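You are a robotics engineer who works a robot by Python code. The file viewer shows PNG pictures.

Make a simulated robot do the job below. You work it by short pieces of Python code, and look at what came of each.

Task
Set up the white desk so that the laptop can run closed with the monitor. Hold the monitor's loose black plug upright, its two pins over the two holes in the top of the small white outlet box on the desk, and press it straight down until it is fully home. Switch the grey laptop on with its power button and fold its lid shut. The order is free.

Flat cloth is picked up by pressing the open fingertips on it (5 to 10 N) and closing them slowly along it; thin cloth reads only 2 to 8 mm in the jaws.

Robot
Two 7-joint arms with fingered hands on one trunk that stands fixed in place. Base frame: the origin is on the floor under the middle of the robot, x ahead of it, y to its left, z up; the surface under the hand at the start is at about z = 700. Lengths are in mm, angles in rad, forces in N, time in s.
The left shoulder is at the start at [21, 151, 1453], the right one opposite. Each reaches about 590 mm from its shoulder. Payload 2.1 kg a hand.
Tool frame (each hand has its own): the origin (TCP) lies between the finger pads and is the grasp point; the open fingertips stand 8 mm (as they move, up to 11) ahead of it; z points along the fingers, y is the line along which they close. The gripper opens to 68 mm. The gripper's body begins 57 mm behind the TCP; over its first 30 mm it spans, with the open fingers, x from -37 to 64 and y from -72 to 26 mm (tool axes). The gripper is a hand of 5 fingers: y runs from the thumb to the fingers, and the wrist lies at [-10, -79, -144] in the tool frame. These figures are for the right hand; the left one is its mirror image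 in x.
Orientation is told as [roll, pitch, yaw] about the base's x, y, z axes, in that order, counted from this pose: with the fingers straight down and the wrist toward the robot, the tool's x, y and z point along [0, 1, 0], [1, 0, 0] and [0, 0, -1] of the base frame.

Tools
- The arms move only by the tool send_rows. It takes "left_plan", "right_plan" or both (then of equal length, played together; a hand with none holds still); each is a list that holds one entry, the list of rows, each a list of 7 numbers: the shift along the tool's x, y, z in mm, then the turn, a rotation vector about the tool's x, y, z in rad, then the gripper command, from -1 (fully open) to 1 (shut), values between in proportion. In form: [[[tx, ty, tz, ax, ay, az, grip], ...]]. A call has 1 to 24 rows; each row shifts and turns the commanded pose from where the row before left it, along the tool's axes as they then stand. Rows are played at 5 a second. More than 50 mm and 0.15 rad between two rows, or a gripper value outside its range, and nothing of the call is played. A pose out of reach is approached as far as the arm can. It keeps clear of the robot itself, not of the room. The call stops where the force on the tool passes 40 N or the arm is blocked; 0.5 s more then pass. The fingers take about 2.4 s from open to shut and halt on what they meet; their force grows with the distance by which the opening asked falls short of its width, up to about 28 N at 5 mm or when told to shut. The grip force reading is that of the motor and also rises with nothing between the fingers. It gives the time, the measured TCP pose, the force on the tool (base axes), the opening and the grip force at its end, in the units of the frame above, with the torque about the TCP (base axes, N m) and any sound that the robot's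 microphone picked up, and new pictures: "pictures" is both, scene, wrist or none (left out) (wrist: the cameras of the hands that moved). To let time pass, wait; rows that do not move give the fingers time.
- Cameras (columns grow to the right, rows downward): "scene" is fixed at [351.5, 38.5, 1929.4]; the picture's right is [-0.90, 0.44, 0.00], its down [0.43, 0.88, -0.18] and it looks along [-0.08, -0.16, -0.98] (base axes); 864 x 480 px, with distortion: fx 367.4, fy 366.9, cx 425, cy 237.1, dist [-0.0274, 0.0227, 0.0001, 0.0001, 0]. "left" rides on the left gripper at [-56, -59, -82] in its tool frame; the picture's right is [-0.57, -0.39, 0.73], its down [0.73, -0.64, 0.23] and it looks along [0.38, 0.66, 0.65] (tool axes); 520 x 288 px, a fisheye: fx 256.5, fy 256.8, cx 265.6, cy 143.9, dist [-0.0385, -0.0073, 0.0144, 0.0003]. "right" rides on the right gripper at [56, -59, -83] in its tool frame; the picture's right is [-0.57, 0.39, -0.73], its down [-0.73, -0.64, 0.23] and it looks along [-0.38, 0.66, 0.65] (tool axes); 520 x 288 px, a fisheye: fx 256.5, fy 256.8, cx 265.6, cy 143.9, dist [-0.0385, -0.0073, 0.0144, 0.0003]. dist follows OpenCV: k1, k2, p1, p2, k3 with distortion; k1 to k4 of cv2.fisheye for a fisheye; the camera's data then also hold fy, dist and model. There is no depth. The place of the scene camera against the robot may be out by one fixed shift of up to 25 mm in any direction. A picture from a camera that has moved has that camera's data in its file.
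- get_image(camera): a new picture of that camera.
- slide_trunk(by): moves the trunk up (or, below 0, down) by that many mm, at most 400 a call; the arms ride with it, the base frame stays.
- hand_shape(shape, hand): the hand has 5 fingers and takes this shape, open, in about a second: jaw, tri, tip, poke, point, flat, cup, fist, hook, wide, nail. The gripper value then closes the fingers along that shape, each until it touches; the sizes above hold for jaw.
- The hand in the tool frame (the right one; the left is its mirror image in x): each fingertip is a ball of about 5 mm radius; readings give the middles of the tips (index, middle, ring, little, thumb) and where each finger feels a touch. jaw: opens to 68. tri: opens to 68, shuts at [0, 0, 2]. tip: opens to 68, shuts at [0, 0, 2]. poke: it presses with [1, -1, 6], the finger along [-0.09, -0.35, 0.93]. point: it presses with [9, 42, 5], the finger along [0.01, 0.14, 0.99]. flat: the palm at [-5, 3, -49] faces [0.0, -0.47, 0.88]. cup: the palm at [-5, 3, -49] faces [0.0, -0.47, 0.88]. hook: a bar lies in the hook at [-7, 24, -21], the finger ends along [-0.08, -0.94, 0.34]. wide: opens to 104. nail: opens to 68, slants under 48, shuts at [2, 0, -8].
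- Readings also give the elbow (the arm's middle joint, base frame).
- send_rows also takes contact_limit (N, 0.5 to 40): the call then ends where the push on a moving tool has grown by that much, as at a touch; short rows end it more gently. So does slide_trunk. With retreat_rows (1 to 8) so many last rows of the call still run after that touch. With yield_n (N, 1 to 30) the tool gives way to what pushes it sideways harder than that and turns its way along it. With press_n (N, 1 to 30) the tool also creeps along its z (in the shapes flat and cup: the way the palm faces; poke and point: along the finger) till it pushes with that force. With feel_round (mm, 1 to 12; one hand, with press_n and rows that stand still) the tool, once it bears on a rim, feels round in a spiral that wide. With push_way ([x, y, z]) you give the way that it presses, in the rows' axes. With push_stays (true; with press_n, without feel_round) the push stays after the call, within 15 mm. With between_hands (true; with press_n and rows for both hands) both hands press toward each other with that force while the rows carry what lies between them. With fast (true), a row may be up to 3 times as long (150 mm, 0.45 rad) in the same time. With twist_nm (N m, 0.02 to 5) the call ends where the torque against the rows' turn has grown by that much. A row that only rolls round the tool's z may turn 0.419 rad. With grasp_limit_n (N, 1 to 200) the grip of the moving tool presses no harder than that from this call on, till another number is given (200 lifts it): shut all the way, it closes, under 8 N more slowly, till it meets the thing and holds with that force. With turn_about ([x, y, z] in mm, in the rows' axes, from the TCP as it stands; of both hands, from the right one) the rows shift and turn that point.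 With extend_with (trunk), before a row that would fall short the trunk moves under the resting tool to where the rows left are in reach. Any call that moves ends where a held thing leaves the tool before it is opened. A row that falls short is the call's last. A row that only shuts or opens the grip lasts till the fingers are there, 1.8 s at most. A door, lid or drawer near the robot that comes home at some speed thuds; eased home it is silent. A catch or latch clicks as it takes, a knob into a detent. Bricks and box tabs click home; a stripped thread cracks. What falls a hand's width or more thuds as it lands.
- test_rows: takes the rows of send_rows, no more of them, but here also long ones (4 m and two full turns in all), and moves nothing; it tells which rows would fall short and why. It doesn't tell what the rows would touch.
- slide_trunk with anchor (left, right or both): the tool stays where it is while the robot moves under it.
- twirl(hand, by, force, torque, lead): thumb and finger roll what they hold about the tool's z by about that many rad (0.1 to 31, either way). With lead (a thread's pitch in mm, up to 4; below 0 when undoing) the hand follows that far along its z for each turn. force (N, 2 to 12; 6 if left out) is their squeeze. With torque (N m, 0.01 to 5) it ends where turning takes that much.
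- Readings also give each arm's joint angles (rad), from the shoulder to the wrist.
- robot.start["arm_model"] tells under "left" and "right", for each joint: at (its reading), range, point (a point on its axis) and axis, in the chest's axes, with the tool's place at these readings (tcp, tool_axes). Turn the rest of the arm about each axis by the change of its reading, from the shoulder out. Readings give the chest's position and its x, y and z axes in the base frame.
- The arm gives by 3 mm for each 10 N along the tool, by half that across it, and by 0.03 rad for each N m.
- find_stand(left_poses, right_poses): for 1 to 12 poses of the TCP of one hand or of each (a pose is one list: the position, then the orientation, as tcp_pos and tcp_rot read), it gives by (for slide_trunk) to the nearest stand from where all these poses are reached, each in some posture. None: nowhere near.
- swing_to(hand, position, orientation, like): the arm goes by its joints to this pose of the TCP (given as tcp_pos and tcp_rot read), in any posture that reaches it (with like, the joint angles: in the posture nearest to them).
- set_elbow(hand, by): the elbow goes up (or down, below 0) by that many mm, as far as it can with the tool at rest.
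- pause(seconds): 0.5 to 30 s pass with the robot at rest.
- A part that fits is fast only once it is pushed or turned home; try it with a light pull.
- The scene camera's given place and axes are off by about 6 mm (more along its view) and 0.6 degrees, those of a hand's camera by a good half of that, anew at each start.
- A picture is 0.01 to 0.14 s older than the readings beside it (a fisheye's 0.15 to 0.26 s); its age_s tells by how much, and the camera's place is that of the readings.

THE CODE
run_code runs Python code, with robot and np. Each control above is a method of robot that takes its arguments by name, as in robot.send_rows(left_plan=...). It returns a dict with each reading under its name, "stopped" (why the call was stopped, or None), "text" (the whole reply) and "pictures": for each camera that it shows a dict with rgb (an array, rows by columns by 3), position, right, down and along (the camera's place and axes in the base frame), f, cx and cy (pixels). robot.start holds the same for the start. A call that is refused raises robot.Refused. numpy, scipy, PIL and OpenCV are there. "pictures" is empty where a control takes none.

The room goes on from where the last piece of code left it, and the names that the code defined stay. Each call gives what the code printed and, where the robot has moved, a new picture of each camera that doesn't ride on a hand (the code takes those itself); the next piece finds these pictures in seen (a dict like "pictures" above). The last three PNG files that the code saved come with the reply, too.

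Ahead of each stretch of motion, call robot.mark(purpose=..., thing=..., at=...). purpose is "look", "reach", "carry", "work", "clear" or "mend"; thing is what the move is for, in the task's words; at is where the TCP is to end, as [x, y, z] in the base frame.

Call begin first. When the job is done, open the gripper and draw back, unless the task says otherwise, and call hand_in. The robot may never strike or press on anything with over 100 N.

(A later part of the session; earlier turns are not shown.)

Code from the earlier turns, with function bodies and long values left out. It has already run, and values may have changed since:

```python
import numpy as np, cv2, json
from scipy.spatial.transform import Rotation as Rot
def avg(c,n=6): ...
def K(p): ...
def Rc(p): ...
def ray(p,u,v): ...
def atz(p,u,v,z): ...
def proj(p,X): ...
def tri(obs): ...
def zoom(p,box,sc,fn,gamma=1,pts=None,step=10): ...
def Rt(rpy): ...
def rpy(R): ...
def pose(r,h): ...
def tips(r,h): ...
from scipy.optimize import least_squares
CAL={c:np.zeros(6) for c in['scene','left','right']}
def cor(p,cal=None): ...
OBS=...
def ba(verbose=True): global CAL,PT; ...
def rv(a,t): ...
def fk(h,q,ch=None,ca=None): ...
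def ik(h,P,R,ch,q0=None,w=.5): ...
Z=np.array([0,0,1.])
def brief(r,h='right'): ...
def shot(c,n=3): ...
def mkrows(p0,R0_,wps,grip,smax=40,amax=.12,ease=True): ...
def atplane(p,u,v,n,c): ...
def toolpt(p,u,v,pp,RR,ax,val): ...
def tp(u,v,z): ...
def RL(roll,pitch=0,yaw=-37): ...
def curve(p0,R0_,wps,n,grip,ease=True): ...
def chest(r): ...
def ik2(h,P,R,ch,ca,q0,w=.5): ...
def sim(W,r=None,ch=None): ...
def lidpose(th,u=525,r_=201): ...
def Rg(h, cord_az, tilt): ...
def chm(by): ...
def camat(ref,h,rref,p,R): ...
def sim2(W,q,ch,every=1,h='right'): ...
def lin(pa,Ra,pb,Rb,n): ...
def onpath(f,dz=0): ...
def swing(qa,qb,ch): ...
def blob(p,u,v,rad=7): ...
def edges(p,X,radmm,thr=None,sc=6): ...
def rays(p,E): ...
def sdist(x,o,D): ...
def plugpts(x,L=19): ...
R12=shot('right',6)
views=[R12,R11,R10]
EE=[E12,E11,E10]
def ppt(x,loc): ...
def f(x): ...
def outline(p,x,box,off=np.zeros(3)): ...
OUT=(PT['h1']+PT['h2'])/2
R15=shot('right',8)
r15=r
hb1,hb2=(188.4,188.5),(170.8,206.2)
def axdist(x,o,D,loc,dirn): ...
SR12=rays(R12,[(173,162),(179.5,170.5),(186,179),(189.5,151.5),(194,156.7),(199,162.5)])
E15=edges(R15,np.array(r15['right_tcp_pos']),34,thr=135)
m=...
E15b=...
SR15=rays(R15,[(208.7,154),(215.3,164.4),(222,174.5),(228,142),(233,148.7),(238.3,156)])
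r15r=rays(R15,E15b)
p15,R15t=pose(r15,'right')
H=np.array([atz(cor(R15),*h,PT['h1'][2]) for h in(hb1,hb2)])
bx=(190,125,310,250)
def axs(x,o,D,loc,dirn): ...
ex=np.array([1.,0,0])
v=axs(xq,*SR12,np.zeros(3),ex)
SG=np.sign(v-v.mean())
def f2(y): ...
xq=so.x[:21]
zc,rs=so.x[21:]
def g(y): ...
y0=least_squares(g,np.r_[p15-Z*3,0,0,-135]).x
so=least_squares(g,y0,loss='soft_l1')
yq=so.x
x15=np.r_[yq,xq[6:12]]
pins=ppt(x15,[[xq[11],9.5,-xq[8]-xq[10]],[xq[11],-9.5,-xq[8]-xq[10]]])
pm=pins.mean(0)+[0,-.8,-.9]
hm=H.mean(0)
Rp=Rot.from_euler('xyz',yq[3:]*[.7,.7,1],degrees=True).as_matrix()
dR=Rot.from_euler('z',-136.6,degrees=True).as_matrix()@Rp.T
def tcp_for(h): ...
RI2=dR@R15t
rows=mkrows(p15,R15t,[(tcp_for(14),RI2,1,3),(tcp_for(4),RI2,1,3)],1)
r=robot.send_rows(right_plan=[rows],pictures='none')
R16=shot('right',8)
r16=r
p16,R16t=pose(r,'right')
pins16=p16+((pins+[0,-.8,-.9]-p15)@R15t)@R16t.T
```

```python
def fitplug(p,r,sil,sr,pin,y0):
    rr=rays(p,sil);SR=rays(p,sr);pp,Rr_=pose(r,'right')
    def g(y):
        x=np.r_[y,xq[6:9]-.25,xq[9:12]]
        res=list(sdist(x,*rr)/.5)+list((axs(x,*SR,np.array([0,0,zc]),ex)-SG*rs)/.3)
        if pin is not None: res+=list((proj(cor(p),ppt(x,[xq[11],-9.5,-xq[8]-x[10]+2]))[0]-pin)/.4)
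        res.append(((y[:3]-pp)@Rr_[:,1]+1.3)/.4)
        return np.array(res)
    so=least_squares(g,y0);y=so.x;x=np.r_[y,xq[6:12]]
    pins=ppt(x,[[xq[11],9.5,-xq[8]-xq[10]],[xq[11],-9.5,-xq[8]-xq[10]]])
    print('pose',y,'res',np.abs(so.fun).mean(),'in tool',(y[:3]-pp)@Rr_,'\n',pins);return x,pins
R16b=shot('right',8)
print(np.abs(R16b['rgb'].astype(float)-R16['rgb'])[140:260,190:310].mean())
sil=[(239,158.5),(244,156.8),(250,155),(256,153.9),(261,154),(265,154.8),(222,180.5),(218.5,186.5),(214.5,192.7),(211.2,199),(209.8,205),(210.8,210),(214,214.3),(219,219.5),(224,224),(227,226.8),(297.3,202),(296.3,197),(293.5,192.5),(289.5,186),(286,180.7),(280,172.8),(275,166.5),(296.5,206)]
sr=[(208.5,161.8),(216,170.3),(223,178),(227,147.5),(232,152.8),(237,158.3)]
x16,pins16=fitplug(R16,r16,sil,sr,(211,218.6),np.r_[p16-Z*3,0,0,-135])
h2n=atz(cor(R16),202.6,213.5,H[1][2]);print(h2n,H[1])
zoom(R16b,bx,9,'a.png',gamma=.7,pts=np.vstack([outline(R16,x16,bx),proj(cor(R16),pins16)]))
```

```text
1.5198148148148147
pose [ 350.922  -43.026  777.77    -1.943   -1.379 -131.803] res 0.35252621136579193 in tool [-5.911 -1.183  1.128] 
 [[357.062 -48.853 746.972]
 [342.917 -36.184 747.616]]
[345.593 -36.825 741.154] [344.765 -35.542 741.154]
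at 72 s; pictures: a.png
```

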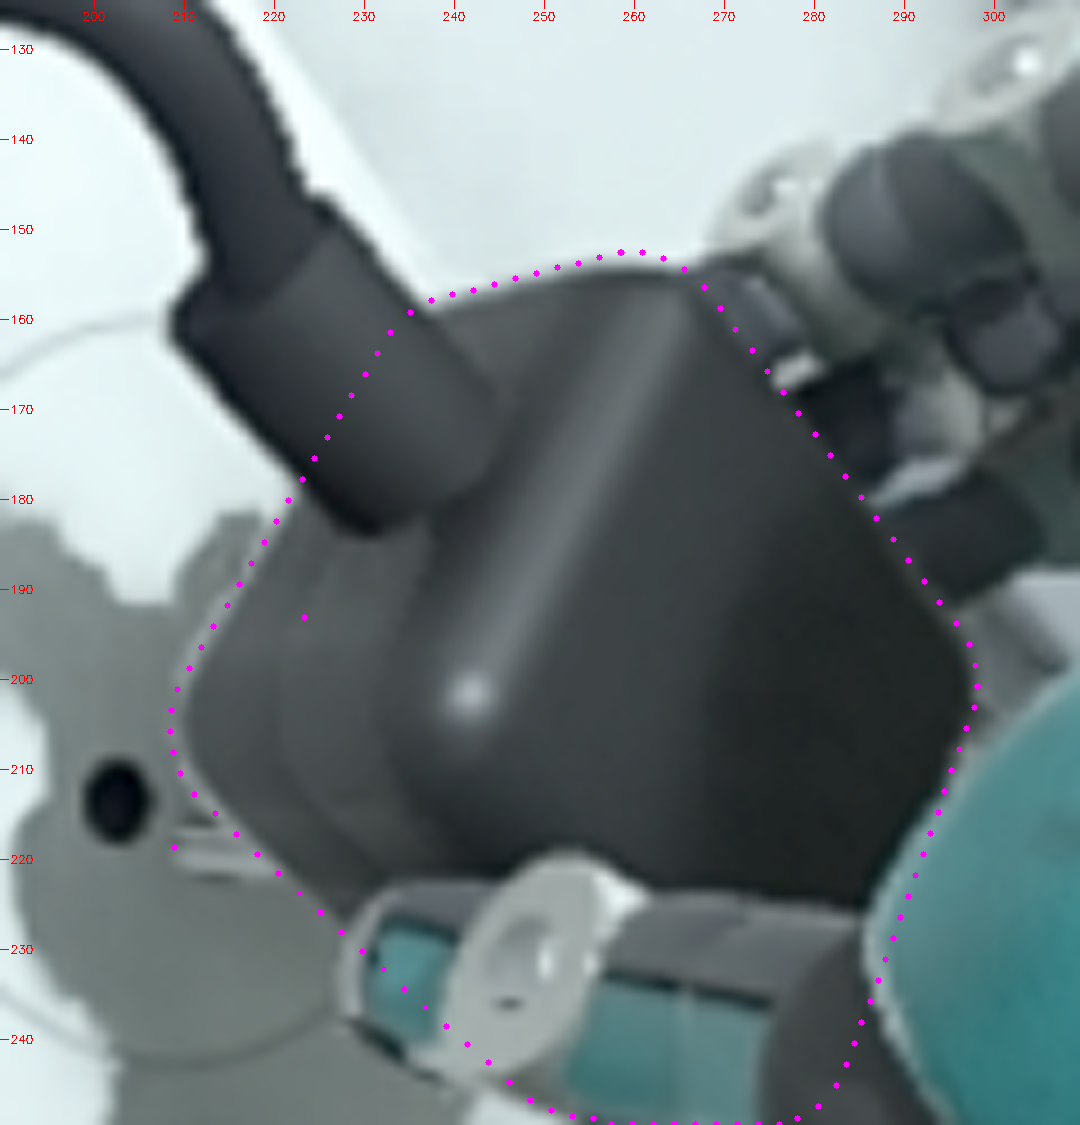

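```python
pm=pins16.mean(0)+[0,-.7,-.8];hm=H.mean(0)+(h2n-H[1])
Rp=Rot.from_euler('xyz',x16[3:6]*[.7,.7,1],degrees=True).as_matrix();dR=Rot.from_euler('z',-136.6,degrees=True).as_matrix()@Rp.T
def tcp_for(h): return hm+Z*h+dR@(p16-pm)
RI3=dR@R16t
rows=mkrows(p16,R16t,[(tcp_for(2),RI3,1,3)],1);print(rows)
r=robot.send_rows(right_plan=[rows],pictures='none');brief(r);last=r
R17=shot('right',8);r17=r;p17,R17t=pose(r,'right')
zoom(R17,(165,140,305,260),8,'a.png',gamma=.8,pts=np.vstack([outline(R16,x16,bx),proj(cor(R16),pins16)]))
zoom(R17,(180,195,230,235),22,'b.png',gamma=1,step=5)
```

```text
[[0.22766653682359517, 0.5446531079961447, 1.0533492728684024, -0.005582696421656578, 0.005329802281472074, 0.028454593196182404, 1.0], [0.23736169047827108, 0.5321437280699828, 1.0575945495607375, -0.005582696421656578, 0.005329802281472074, 0.028454593196182404, 1.0], [0.2466741097848616, 0.519340256212697, 1.0618198211232817, -0.005582696421656578, 0.005329802281472074, 0.028454593196182404, 1.0]]
t 73.0 stopped None
   right_tcp_pos: [355.2, -42.1, 774.1]
   right_tcp_rot: [-0.064, -0.025, -0.843]
   right_force: [-0.6, 0.8, -0.4]
   right_ft_torque: [-0.01, 0.02, 0.05]
   right_finger_gap: 22.9
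   right_gripper_force: 28.0
   right_shape: jaw
   right_fingertips: [[3.1, 19.7, 3.3], [-8.2, 20.0, 1.5], [-17.6, 19.7, 0.6], [-29.0, 15.3, -7.9], [-0.1, -20.6, 2.3]]
   right_touch: [[2.8, 17.9, 2.8], [-8.2, 18.0, 2.4], [-18.0, 17.8, 0.6], -, [-0.1, -17.8, 1.5]]
   right_joint angles: [2.546, 0.182, -1.993, 1.899, 1.745, -1.66, 2.325]
   right_elbow: [245.5, -168.7, 984.4]
   right joints allow a turn about the tool's z of: [1.396, -4.712]
   trunk travel left (down, up): [-93.0, 811.0]
   chest position: [60.6, 0.5, 853.0]
   chest axes: [[0.9665, -0.0004, -0.2565], [0.0, 1.0, -0.0015], [0.2565, 0.0015, 0.9665]]
   stops so far: 1
at 73 s; pictures: scene, a.png, b.png
```

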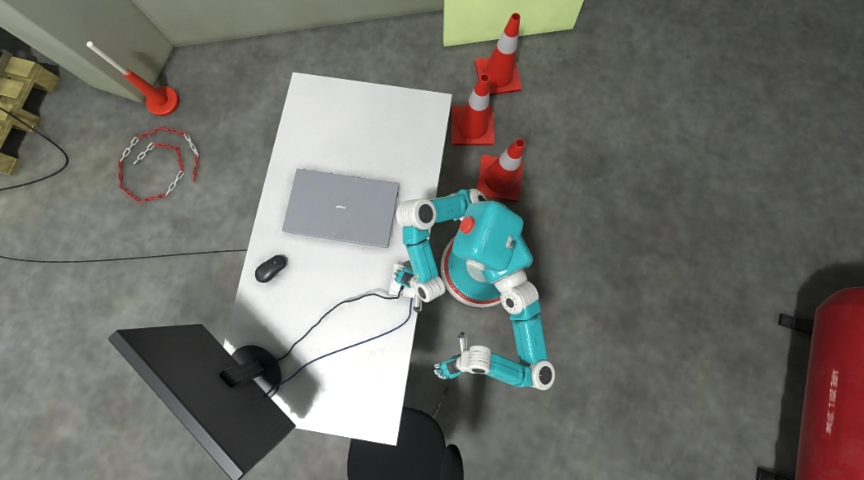

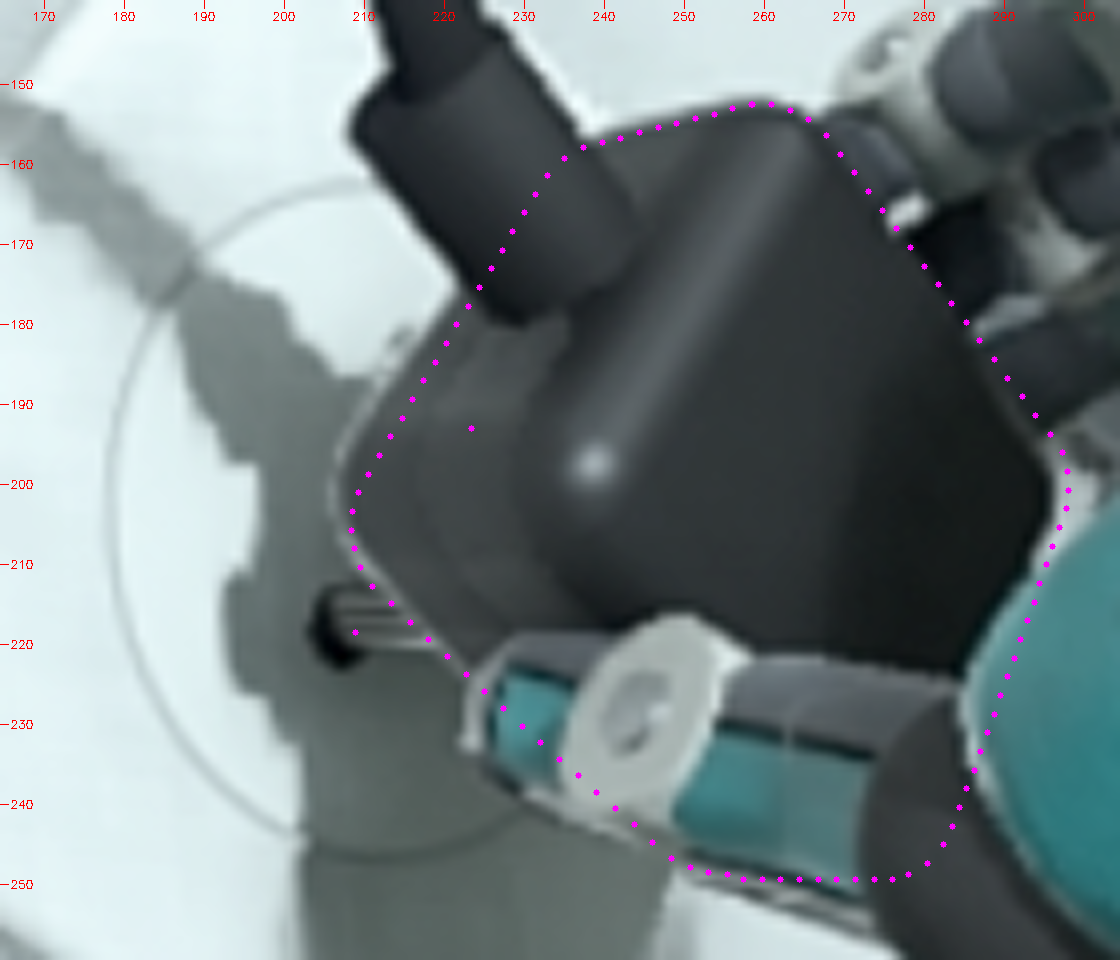

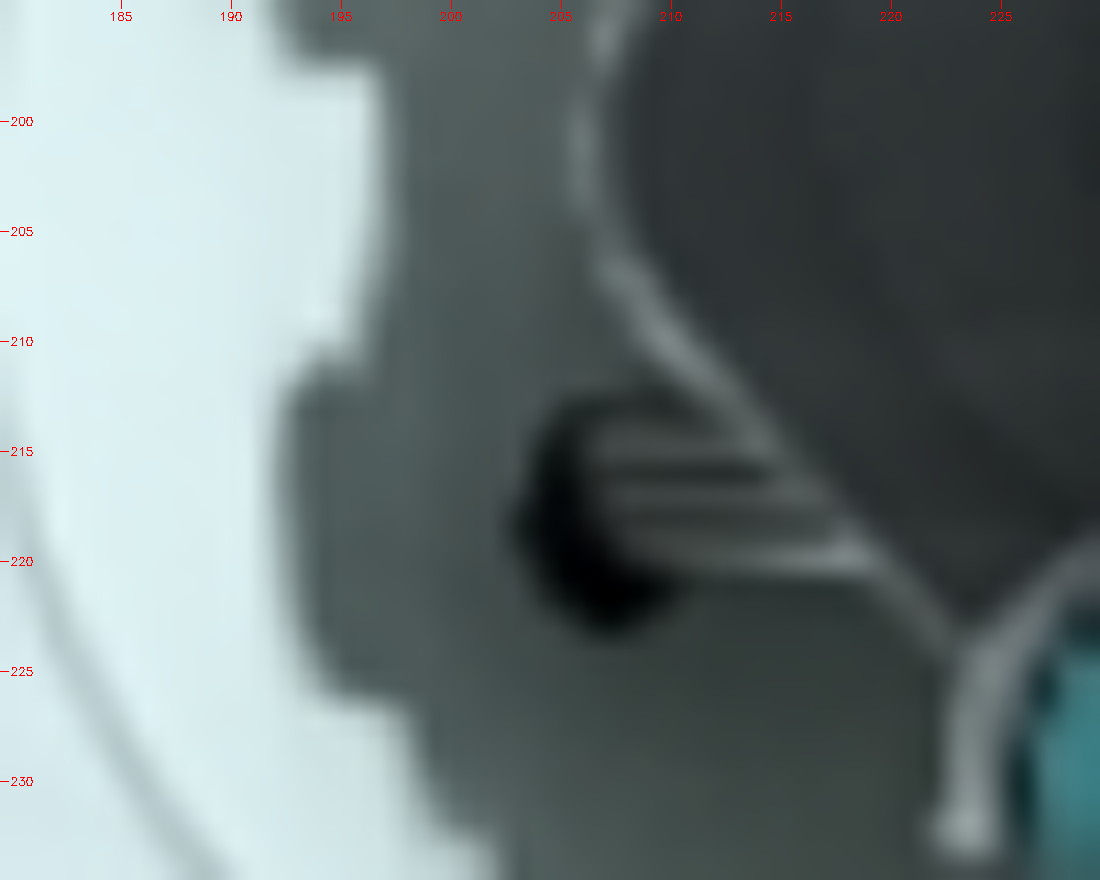

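```python
robot.mark(purpose='work',thing="monitor's black plug",at=[355,-42,753])
dR=Rot.from_euler('z',2.2,degrees=True).as_matrix();RI4=dR@R17t
pc=p17+R17t@[-5,0,0];pA=pc+dR@(p17-pc)+R17t@[-.4,-.2,0]-Z*.5
rows=mkrows(p17,R17t,[(pA,RI4,1,1),(pA-Z*12,RI4,1,10)],1)
r=robot.send_rows(right_plan=[rows],contact_limit=6,pictures='none');brief(r);last=r
R18=shot('right',6);r18=r
zoom(R18,(165,140,305,260),8,'a.png',gamma=.8,pts=np.vstack([outline(R16,x16,bx)]))
```

```text
t 74.8 stopped stopped in row 6 (right hand): the force on the tool changed by as much as was asked; the commanded pose now lies on the row's line, as far along as the tool got
   right_tcp_pos: [357.2, -40.7, 772.0]
   right_tcp_rot: [-0.066, -0.026, -0.802]
   right_force: [-0.9, 1.8, -1.1]
   right_ft_torque: [0.05, 0.01, 0.08]
   right_finger_gap: 22.2
   right_gripper_force: 28.6
   right_shape: jaw
   right_fingertips: [[3.3, 19.3, 3.2], [-8.2, 20.0, 1.5], [-17.6, 19.7, 0.6], [-29.0, 15.3, -7.9], [-1.1, -20.6, 1.5]]
   right_touch: [[3.5, 17.6, 3.2], [-7.8, 16.7, 1.9], [-17.9, 17.3, 0.7], -, [-1.0, -18.3, 1.9]]
   right_joint angles: [2.539, 0.192, -1.991, 1.92, 1.721, -1.644, 2.306]
   right_elbow: [246.6, -169.3, 981.0]
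   right joints allow a turn about the tool's z of: [1.396, -4.712]
   trunk travel left (down, up): [-92.0, 812.0]
   chest position: [60.4, 0.9, 853.0]
   chest axes: [[0.9666, -0.0005, -0.2564], [0.0, 1.0, -0.0019], [0.2564, 0.0019, 0.9666]]
   stops so far: 1
   stopped in row 6 (right hand): the force on the tool changed by as much as was asked; the commanded pose now lies on the row's line, as far along as the tool got
at 75 s; pictures: scene, a.png
```

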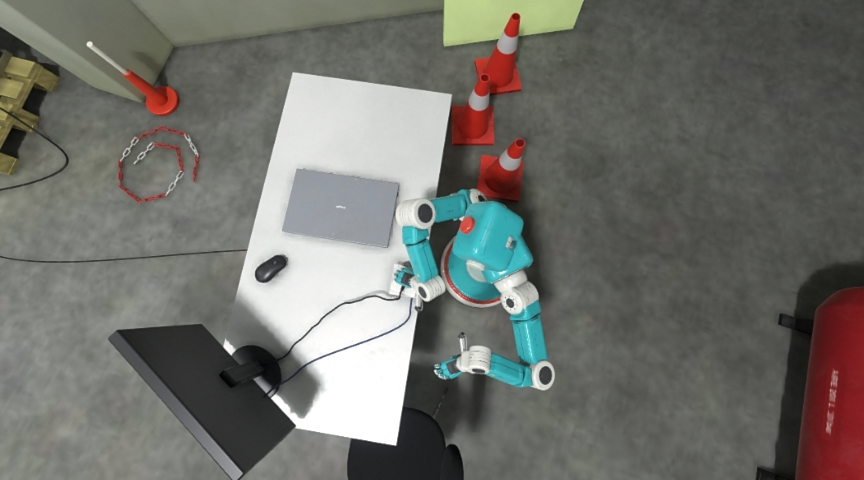

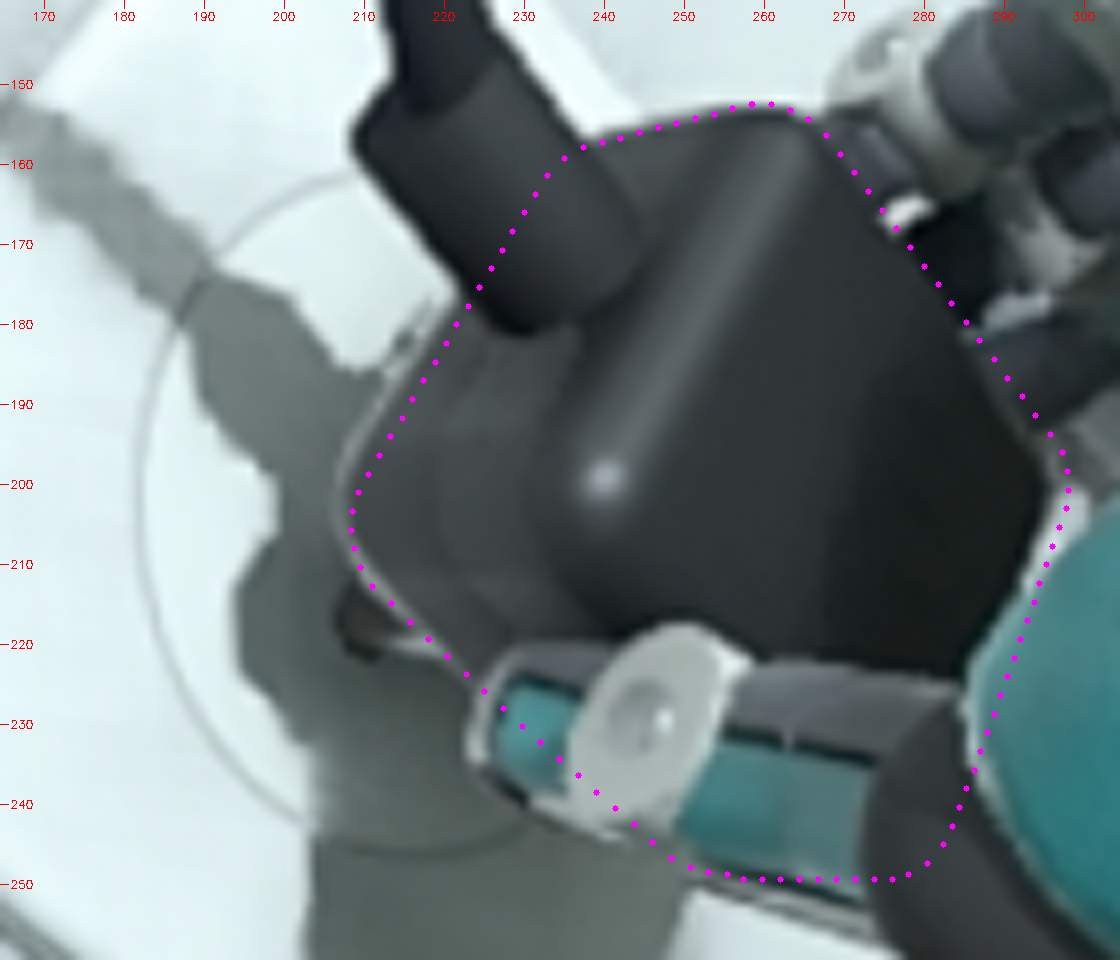

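```python
p18,R18t=pose(last,'right')
pw=[float(x) for x in R18t.T@-Z]
r=robot.send_rows(right_plan=[[[0,0,0,0,0,0,1]]*3],press_n=20,feel_round=2,push_way=pw,pictures='none');brief(r);last=r
R19=shot('right',6);r19=r
zoom(R19,(165,130,315,270),8,'a.png',gamma=.7,pts=np.vstack([outline(R16,x16,bx)]))
```

```text
t 81.5 stopped stopped in row 3 (right hand): it sank and bears again, or is held from two sides; the commanded pose is now the measured one
   right_tcp_pos: [357.3, -39.8, 759.4]
   right_tcp_rot: [-0.122, -0.062, -0.78]
   right_force: [-2.8, 1.1, 4.3]
   right_mean force: [-0.13, 1.4, 8.47]
   right_ft_torque: [0.04, 0.06, 0.01]
   right_finger_gap: 22.8
   right_gripper_force: 28.0
   right_shape: jaw
   right_fingertips: [[3.4, 19.0, 1.9], [-8.2, 20.0, 1.5], [-17.6, 19.7, 0.6], [-29.0, 15.3, -7.9], [-1.5, -20.1, 0.9]]
   right_touch: [[2.5, 17.7, 2.1], [-8.3, 17.2, 2.0], [-17.6, 17.7, 0.4], [-26.0, 14.6, -6.0], [-0.9, -18.7, 2.2]]
   right_joint angles: [2.494, 0.133, -2.016, 1.892, 1.695, -1.665, 2.297]
   right_elbow: [253.7, -154.4, 976.3]
   right joints allow a turn about the tool's z of: [1.396, -4.538]
   the right tool went since the first touch: [0.1, 1.7, -10.6]
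   trunk travel left (down, up): [-92.0, 811.0]
   chest position: [60.8, 2.3, 853.1]
   chest axes: [[0.9668, -0.0005, -0.2555], [0.0, 1.0, -0.0018], [0.2555, 0.0018, 0.9668]]
   stops so far: 1
   stopped in row 3 (right hand): it sank and bears again, or is held from two sides; the commanded pose is now the measured one
at 82 s; pictures: scene, a.png
```

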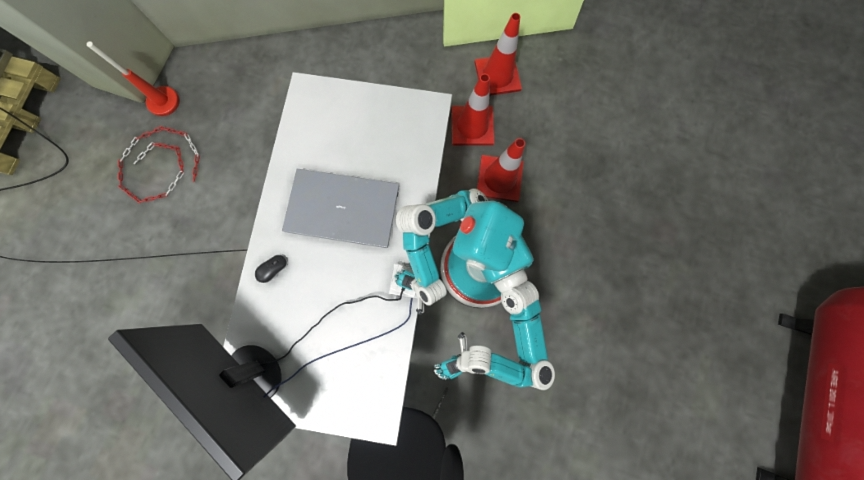

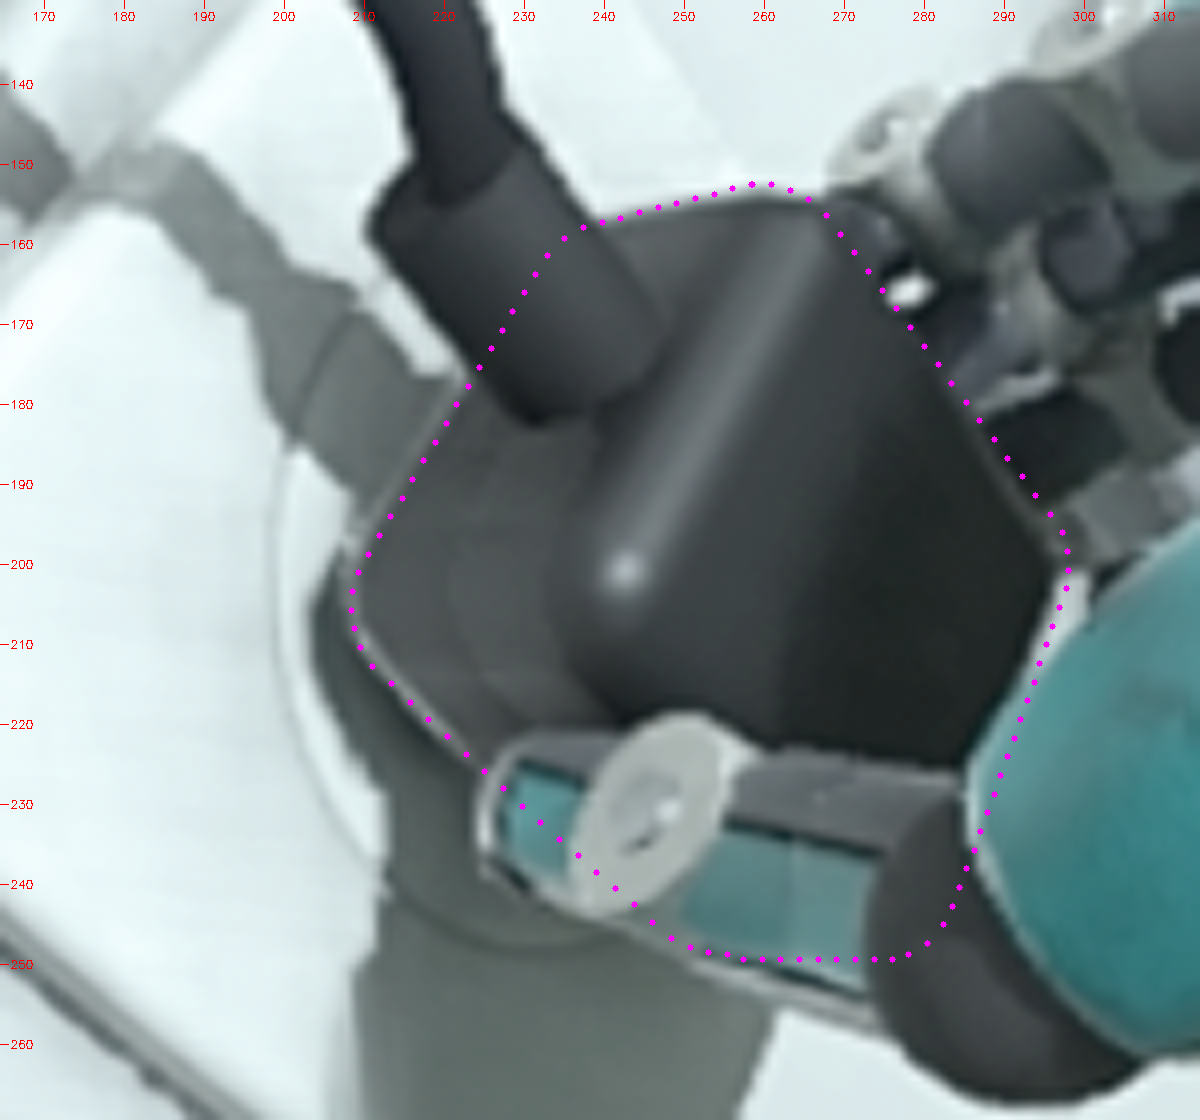

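```python
c15=np.array([atz(cor(R15),*uv,741.15) for uv in[(176,160.2),(196,166.5),(206,183),(180,234),(200,223),(160,227),(147.5,195),(155,171)]])
print(np.linalg.norm(c15-H.mean(0),axis=1));RAD=np.linalg.norm(c15-H.mean(0),axis=1).mean()
sil=[(241,157.3),(246,156.3),(252,155.3),(258,154.4),(263,154.4),(222.5,178.5),(218,185.5),(214,192),(210.5,198),(209,204),(210,209),(214,214),(219,219),(224,224),(296,201),(295,207),(293.3,211),(293,193.5),(289.5,187.5),(286,182),(280,173),(275,165.5)]
sr=[(210.5,159),(216.5,167),(222,174.5),(230,145.7),(234,151),(238,156.3)]
p19,R19t=pose(r19,'right')
x19,pins19=fitplug(R19,r19,sil,sr,None,np.r_[p19-Z*3,0,0,-135])
def ringfit(p,uvs):
    def g(c): return np.r_[(np.linalg.norm(np.array([atz(cor(p),*uv,c[2]) for uv in uvs])-c,axis=1)-RAD)/.25,(c-H.mean(0))/1.5]
    return least_squares(g,H.mean(0)).x
rc=ringfit(R19,[(208.5,169),(203,178),(200,187),(198.6,200),(200,214),(204,227),(210,236.5),(219,244.5),(229,247.8),(237,247.4)]);print(rc,'depth',rc[2]-pins19[:,2])
```

```text
[24.949 26.07  25.282 25.037 24.563 25.322 24.417 24.94 ]
pose [ 352.735  -42.504  757.482    4.613   -0.82  -134.541] res 0.34735566687463765 in tool [-4.872 -1.459  2.442] 
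 [[361.279 -50.819 727.851]
 [347.765 -37.551 726.323]]
[353.097 -44.545 740.684] depth [12.833 14.361]
at 82 s; pictures: none, as the robot has not moved
```

```python
RI5=Rt([-0.095,-0.008,-0.795])
pA=p19+[0,-.5,-1]
rows=mkrows(p19,R19t,[(pA,RI5,1,2),(pA-Z*18,RI5,1,14)],1)
r=robot.send_rows(right_plan=[rows],contact_limit=29,pictures='none');brief(r);last=r
R20=shot('right',6);r20=r
zoom(R20,(165,130,315,270),8,'a.png',gamma=.7,pts=np.vstack([outline(R16,x16,bx)]))
```

```text
t 85.3 stopped stopped in row 16 (right hand): the force on the tool changed by as much as was asked; the commanded pose now lies on the row's line, as far along as the tool got
   right_tcp_pos: [357.5, -41.1, 753.9]
   right_tcp_rot: [-0.095, -0.018, -0.794]
   right_force: [-1.0, 1.8, 7.8]
   right_ft_torque: [0.01, 0.02, 0.04]
   right_finger_gap: 22.7
   right_gripper_force: 28.0
   right_shape: jaw
   right_fingertips: [[2.8, 17.9, 1.7], [-8.6, 19.3, 2.1], [-17.6, 19.7, 0.6], [-29.0, 15.3, -7.9], [-1.0, -21.1, 0.9]]
   right_touch: [[2.9, 16.8, 1.9], [-8.5, 16.8, 2.3], [-18.1, 17.0, 0.4], [-25.3, 15.6, -7.2], [-1.3, -18.9, 1.4]]
   right_joint angles: [2.473, 0.173, -2.009, 1.906, 1.682, -1.641, 2.311]
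   right_elbow: [256.5, -165.9, 970.5]
   right joints allow a turn about the tool's z of: [1.396, -4.712]
   trunk travel left (down, up): [-92.0, 811.0]
   chest position: [60.7, 2.2, 853.1]
   chest axes: [[0.9668, -0.0005, -0.2555], [0.0, 1.0, -0.0018], [0.2555, 0.0017, 0.9668]]
   heard: snap
   stops so far: 1
   stopped in row 16 (right hand): the force on the tool changed by as much as was asked; the commanded pose now lies on the row's line, as far along as the tool got
at 85 s; pictures: scene, a.png
```

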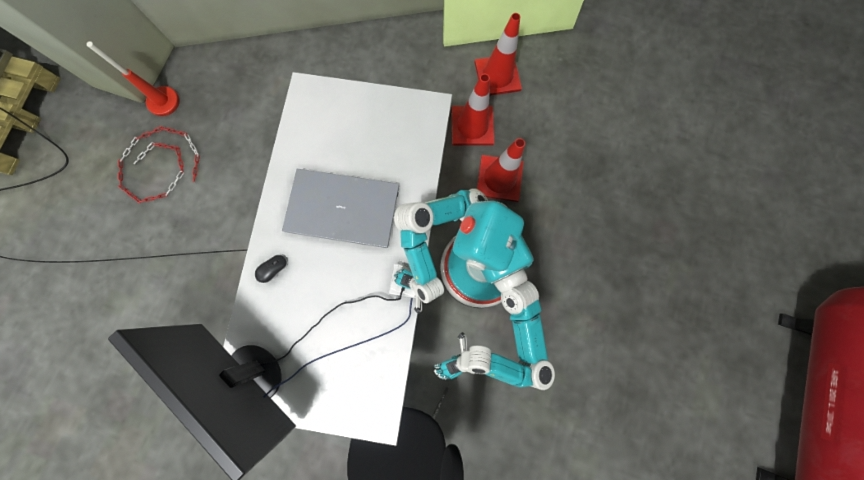

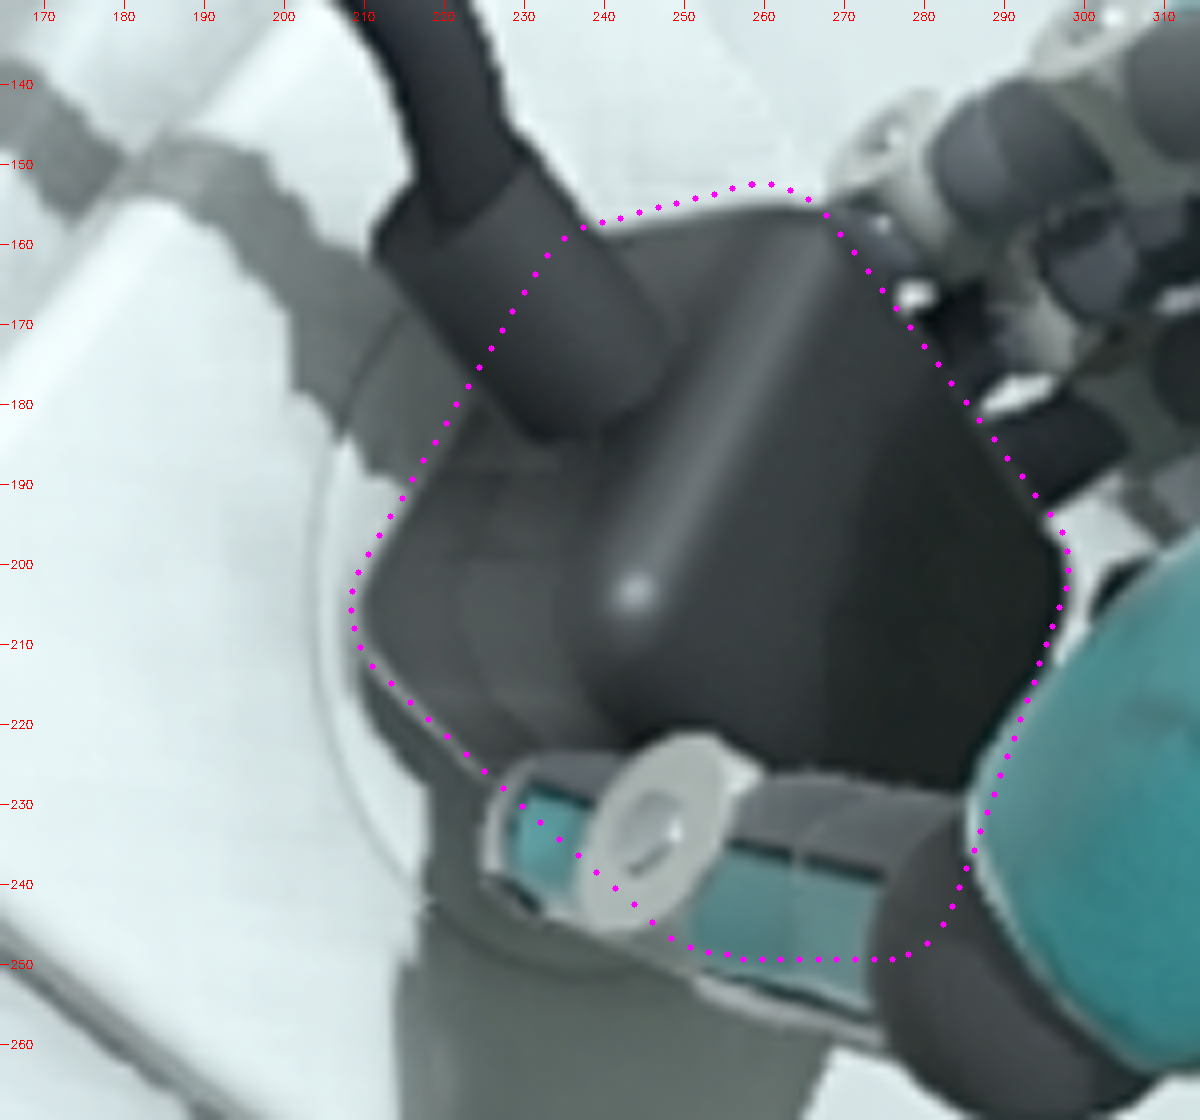

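```python
sil=[(241,158.8),(246,157.5),(252,156.3),(258,155.3),(263,155.2),(222.5,180.5),(218,187.5),(214.3,193.5),(210.8,200),(209.3,206),(210.3,211),(214,215.5),(219,220.5),(224,225.5),(297.8,201),(297,207),(295,212),(294.3,193.5),(290.5,187.5),(287,182),(281,173),(276,165.5)]
sr=[(211,161.5),(217,169),(223,176.5),(231,148),(234.7,152.5),(238.3,157)]
p20,R20t=pose(r20,'right')
x20,pins20=fitplug(R20,r20,sil,sr,None,np.r_[p20-Z*3,0,0,-135])
rc=ringfit(R20,[(215,169),(209.5,177),(205.7,187),(203.8,200),(204.5,214),(207.5,227),(213,238),(221,245.5),(230,249.8),(239,250.8)]);print(rc,'depth',rc[2]-pins20[:,2])
rows=mkrows(p20,R20t,[(p20+Z*2.4,R20t,1,4)],1)+[[0,0,0,0,0,0,1]]*3
r=robot.send_rows(right_plan=[rows],contact_limit=12,pictures='none');brief(r);last=r
R21=shot('right',6);r21=r
zoom(R21,(165,130,315,270),8,'a.png',gamma=.7,pts=np.vstack([outline(R16,x16,bx)]))
```

```text
pose [ 353.073  -43.137  752.987    3.478    0.534 -134.96 ] res 0.460549006868923 in tool [-4.481 -1.667  1.314] 
 [[361.634 -50.601 723.136]
 [348.222 -37.192 721.983]]
[352.692 -44.676 740.172] depth [17.036 18.189]
t 86.8 stopped None
   right_tcp_pos: [356.9, -41.2, 754.6]
   right_tcp_rot: [-0.09, -0.009, -0.793]
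   right_force: [2.4, 0.9, 1.2]
   right_mean force: [1.97, 1.03, 1.46]
   right_ft_torque: [0.01, -0.02, 0.1]
   right_finger_gap: 22.7
   right_gripper_force: 28.1
   right_shape: jaw
   right_fingertips: [[2.8, 17.9, 1.7], [-8.6, 19.3, 2.1], [-17.6, 19.7, 0.6], [-29.0, 15.3, -7.9], [-1.6, -21.3, 0.1]]
   right_touch: [[3.3, 16.9, 1.6], [-8.4, 17.7, 2.2], [-18.0, 17.3, -0.1], [-25.7, 15.0, -7.0], [-1.4, -19.4, 1.3]]
   right_joint angles: [2.477, 0.185, -2.002, 1.92, 1.686, -1.637, 2.314]
   right_elbow: [254.7, -169.2, 972.3]
   right joints allow a turn about the tool's z of: [1.396, -4.712]
   trunk travel left (down, up): [-92.0, 811.0]
   chest position: [61.7, 2.5, 853.4]
   chest axes: [[0.9665, -0.0004, -0.2568], [-0.0001, 1.0, -0.0019], [0.2568, 0.0018, 0.9665]]
   stops so far: 1
at 87 s; pictures: scene, a.png
```

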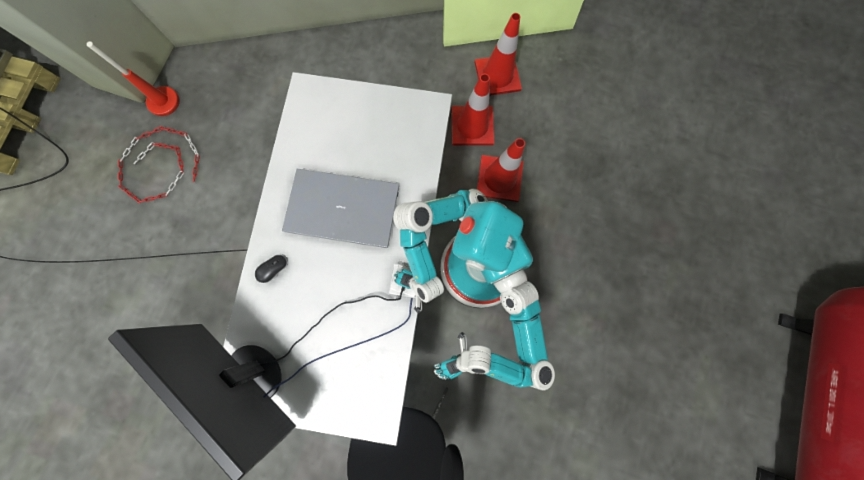

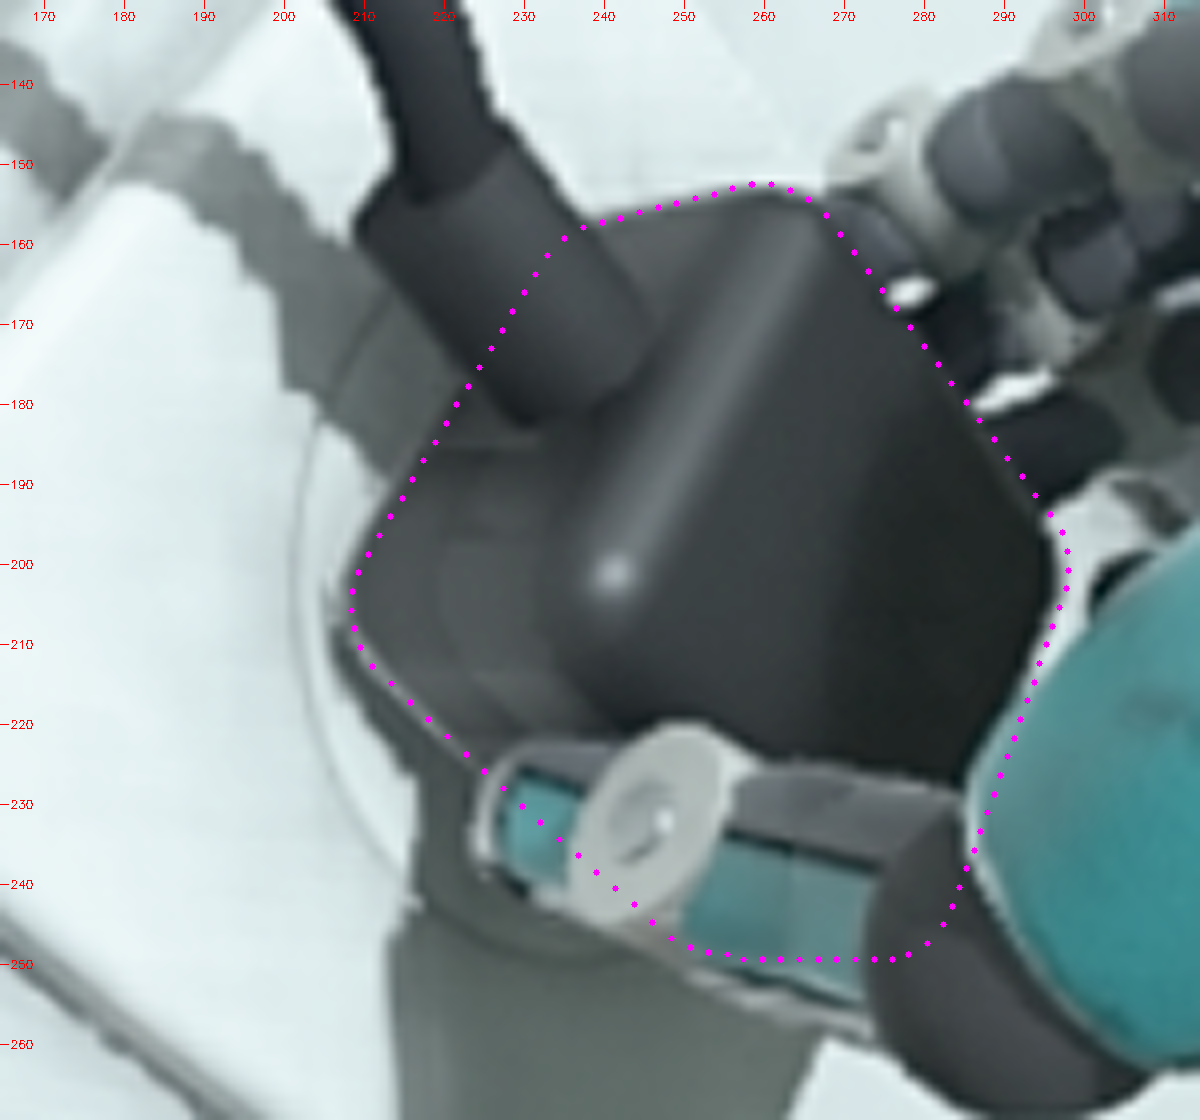

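```python
p21,R21t=pose(last,'right')
rows=mkrows(p21,R21t,[(p21+Z*2.3,R21t,1,3)],1)+[[0,0,0,0,0,0,1]]*3
r=robot.send_rows(right_plan=[rows],contact_limit=7,pictures='none');brief(r);last=r
R22=shot('right',6);r22=r
zoom(R22,(165,130,315,270),8,'a.png',gamma=.7,pts=np.vstack([outline(R16,x16,bx)]))
```

```text
t 88.2 stopped None
   right_tcp_pos: [357.5, -40.1, 755.0]
   right_tcp_rot: [-0.093, -0.008, -0.798]
   right_force: [2.0, -1.2, -5.0]
   right_mean force: [1.57, -0.88, -4.76]
   right_ft_torque: [0.03, -0.03, 0.1]
   right_finger_gap: 22.7
   right_gripper_force: 28.3
   right_shape: jaw
   right_fingertips: [[2.7, 19.9, 2.1], [-8.6, 19.3, 2.1], [-17.6, 19.7, 0.6], [-29.0, 15.3, -7.9], [-1.7, -20.7, 1.6]]
   right_touch: [[3.4, 16.8, 1.7], [-8.3, 17.4, 1.6], [-18.5, 16.9, 0.6], [-24.9, 14.6, -6.4], [-2.0, -18.7, 0.9]]
   right_joint angles: [2.478, 0.178, -2.0, 1.913, 1.693, -1.642, 2.316]
   right_elbow: [258.3, -164.6, 971.9]
   right joints allow a turn about the tool's z of: [1.396, -4.712]
   trunk travel left (down, up): [-92.0, 811.0]
   chest position: [62.1, 2.0, 853.4]
   chest axes: [[0.9663, -0.0003, -0.2574], [0.0, 1.0, -0.0012], [0.2574, 0.0012, 0.9663]]
   stops so far: 1
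at 88 s; pictures: scene, a.png
```

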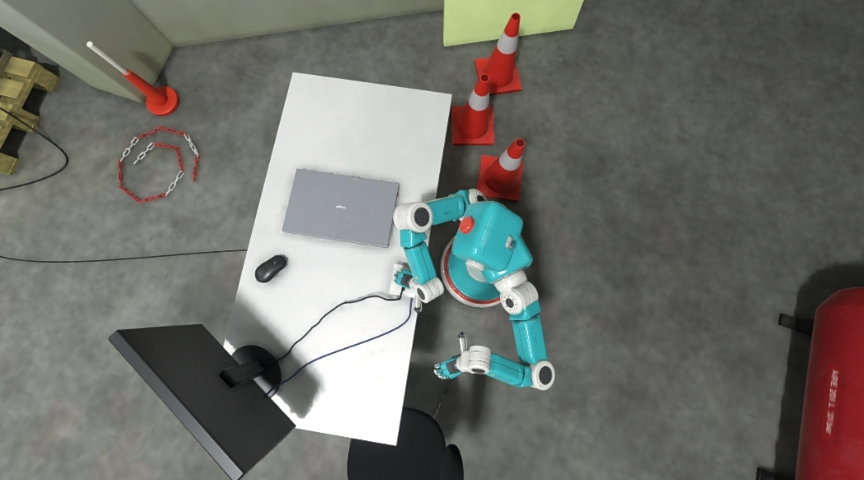

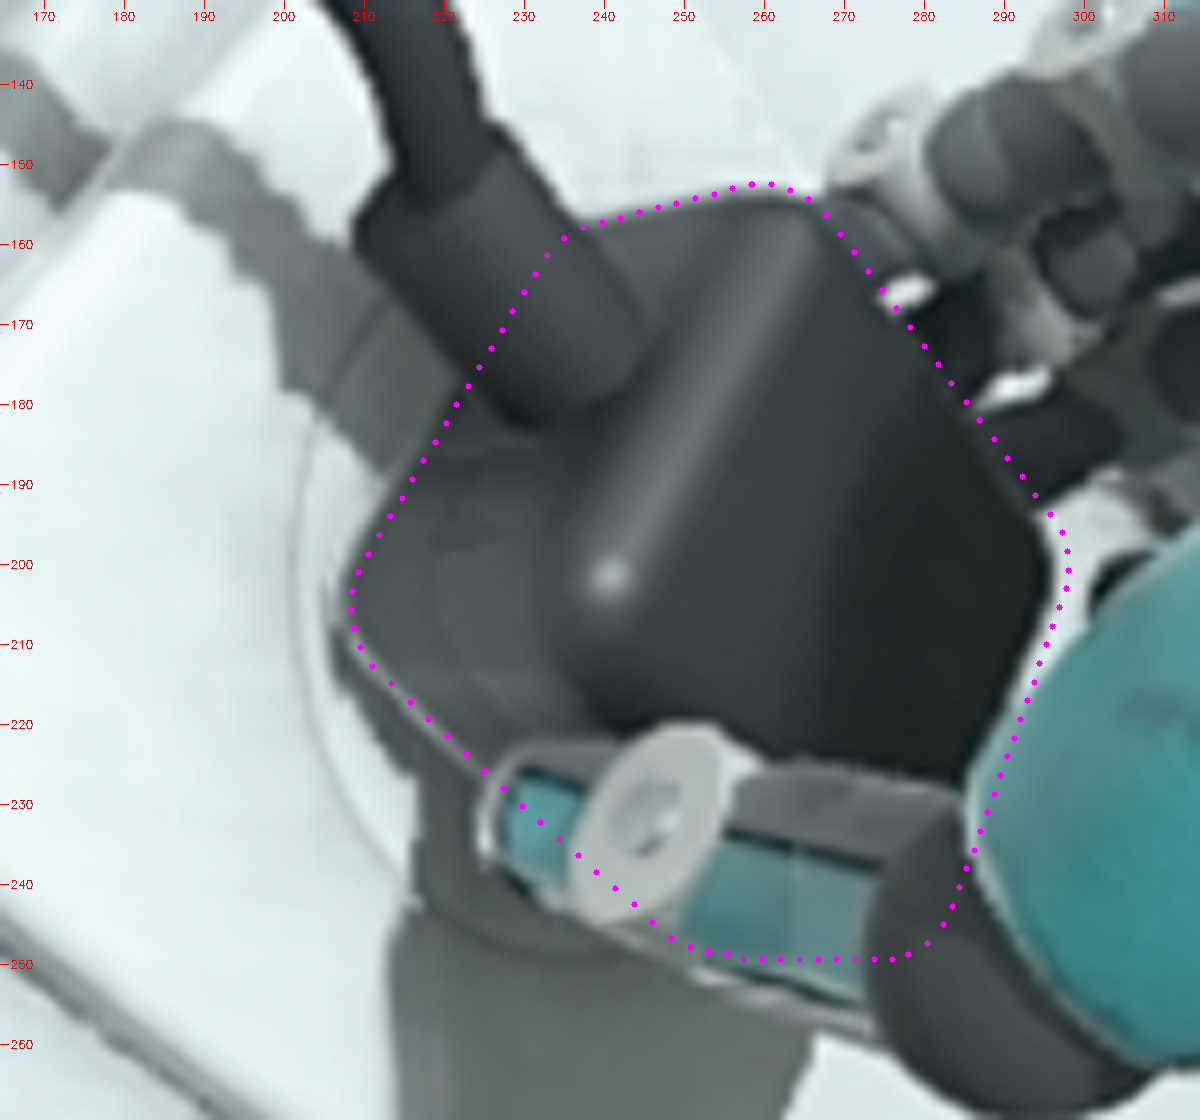

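```python
p22,R22t=pose(last,'right')
pe=np.array([345,-85,865.]);Re=Rt([-0.05,-0.05,-0.35])
rowsA=mkrows(p22,R22t,[(p22-Z*1.6,R22t,1,1)],1)+[[0,0,0,0,0,0,-.6]]
rowsB,W=curve(p22,R22t,[(p22+Z*35,R22t),(pe,Re)],8,-1)
sim2(W,last['right_joint angles'],chest(last))
t=robot.test_rows(right_plan=[rowsA+rowsB])['text'];print(t);assert t.startswith('every')
robot.mark(purpose='clear',thing="monitor's black plug",at=[float(x) for x in pe])
r=robot.send_rows(right_plan=[rowsA],pictures='none');brief(r);last=r
assert r['right_finger_gap']>42 and 'right_touch' not in r['text']
r=robot.send_rows(right_plan=[rowsB],pictures='none');brief(r);last=r
R23=shot('right',8);r23=r
zoom(R23,(0,0,520,288),3,'b.png',step=20)
u,v=proj(cor(R23),OUT+Z*10)[0].astype(int);bx2=(max(0,u-55),max(0,v-55),u+55,v+55)
zoom(R23,bx2,9,'a.png',gamma=.7)
S3=shot('scene',6);zoom(S3,(215,140,470,440),4,'c.png',step=20)
```

```text
[358. -40. 769.] [ 2.5   0.19 -1.99  1.88  1.71 -1.66  2.27] 0.0 el [ 256. -166.  977.] U 305 wr [304.  20. 912.]
[357. -40. 794.] [ 2.55  0.21 -1.95  1.85  1.75 -1.7   2.2 ] 0.0 el [ 248. -170.  987.] U 301 wr [303.  19. 937.]
[356. -45. 814.] [ 2.6   0.27 -1.91  1.88  1.74 -1.71  2.09] 0.0 el [ 239. -182.  995.] U 301 wr [295.   9. 957.]
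[354. -52. 830.] [ 2.64  0.34 -1.88  1.92  1.73 -1.7   2.  ] 0.0 el [ 231. -197. 1000.] U 302 wr [287.  -4. 973.]
[352. -61. 844.] [ 2.68  0.42 -1.85  1.97  1.71 -1.69  1.9 ] 0.0 el [ 222. -214. 1003.] U 305 wr [279. -20. 985.]
[348. -72. 855.] [ 2.71  0.51 -1.83  2.03  1.69 -1.67  1.8 ] 0.0 el [ 213. -232. 1002.] U 308 wr [271. -38. 995.]
[346. -81. 862.] [ 2.73  0.57 -1.81  2.06  1.68 -1.66  1.72] 0.0 el [ 206. -245. 1000.] U 309 wr [ 266.  -51. 1002.]
[345. -85. 865.] [ 2.73  0.6  -1.8   2.07  1.68 -1.65  1.68] 0.0 el [ 202. -252.  999.] U 310 wr [ 263.  -58. 1005.]
every row is in reach
right fingertips at the last pose, as now bent (base frame): [[363.0, -89.0, 864.0], [360.0, -99.0, 864.0], [357.0, -109.0, 867.0], [348.0, -117.0, 875.0], [324.0, -80.0, 863.0]]
t 89.5 stopped None
   right_tcp_pos: [357.6, -41.5, 755.1]
   right_tcp_rot: [-0.091, -0.01, -0.803]
   right_force: [0.1, 0.2, 0.0]
   right_ft_torque: [-0.02, -0.01, -0.01]
   right_finger_gap: 56.9
   right_gripper_force: 0.1
   right_shape: jaw
   right_fingertips: [[3.7, 31.7, 2.9], [-6.4, 31.7, 3.1], [-17.6, 31.7, 0.1], [-27.7, 32.9, -10.0], [-0.3, -34.3, 2.1]]
   right_joint angles: [2.475, 0.18, -2.002, 1.913, 1.693, -1.642, 2.32]
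   right_elbow: [259.1, -166.9, 969.9]
   right joints allow a turn about the tool's z of: [1.396, -4.712]
   trunk travel left (down, up): [-92.0, 811.0]
   chest position: [61.3, 2.2, 853.4]
   chest axes: [[0.9665, -0.0004, -0.2565], [0.0, 1.0, -0.0015], [0.2565, 0.0015, 0.9665]]
   stops so far: 1
t 91.4 stopped None
   right_tcp_pos: [345.3, -85.1, 862.5]
   right_tcp_rot: [-0.055, -0.054, -0.347]
   right_force: [0.4, -1.5, 0.4]
   right_ft_torque: [-0.02, -0.02, 0.01]
   right_finger_gap: 63.9
   right_gripper_force: 0.0
   right_shape: jaw
   right_fingertips: [[3.8, 37.7, 1.3], [-7.1, 38.3, 3.5], [-18.5, 39.6, -0.3], [-27.8, 37.2, -11.9], [-0.3, -38.0, 1.3]]
   right_joint angles: [2.745, 0.595, -1.801, 2.075, 1.684, -1.656, 1.686]
   right_elbow: [197.5, -255.5, 1000.8]
   right joints allow a turn about the tool's z of: [1.92, -3.142]
   trunk travel left (down, up): [-92.0, 811.0]
   chest position: [61.1, 0.5, 852.9]
   chest axes: [[0.9665, -0.0002, -0.2567], [0.0, 1.0, -0.0007], [0.2567, 0.0007, 0.9665]]
   stops so far: 1
at 91 s; pictures: scene, b.png, a.png, c.png
```

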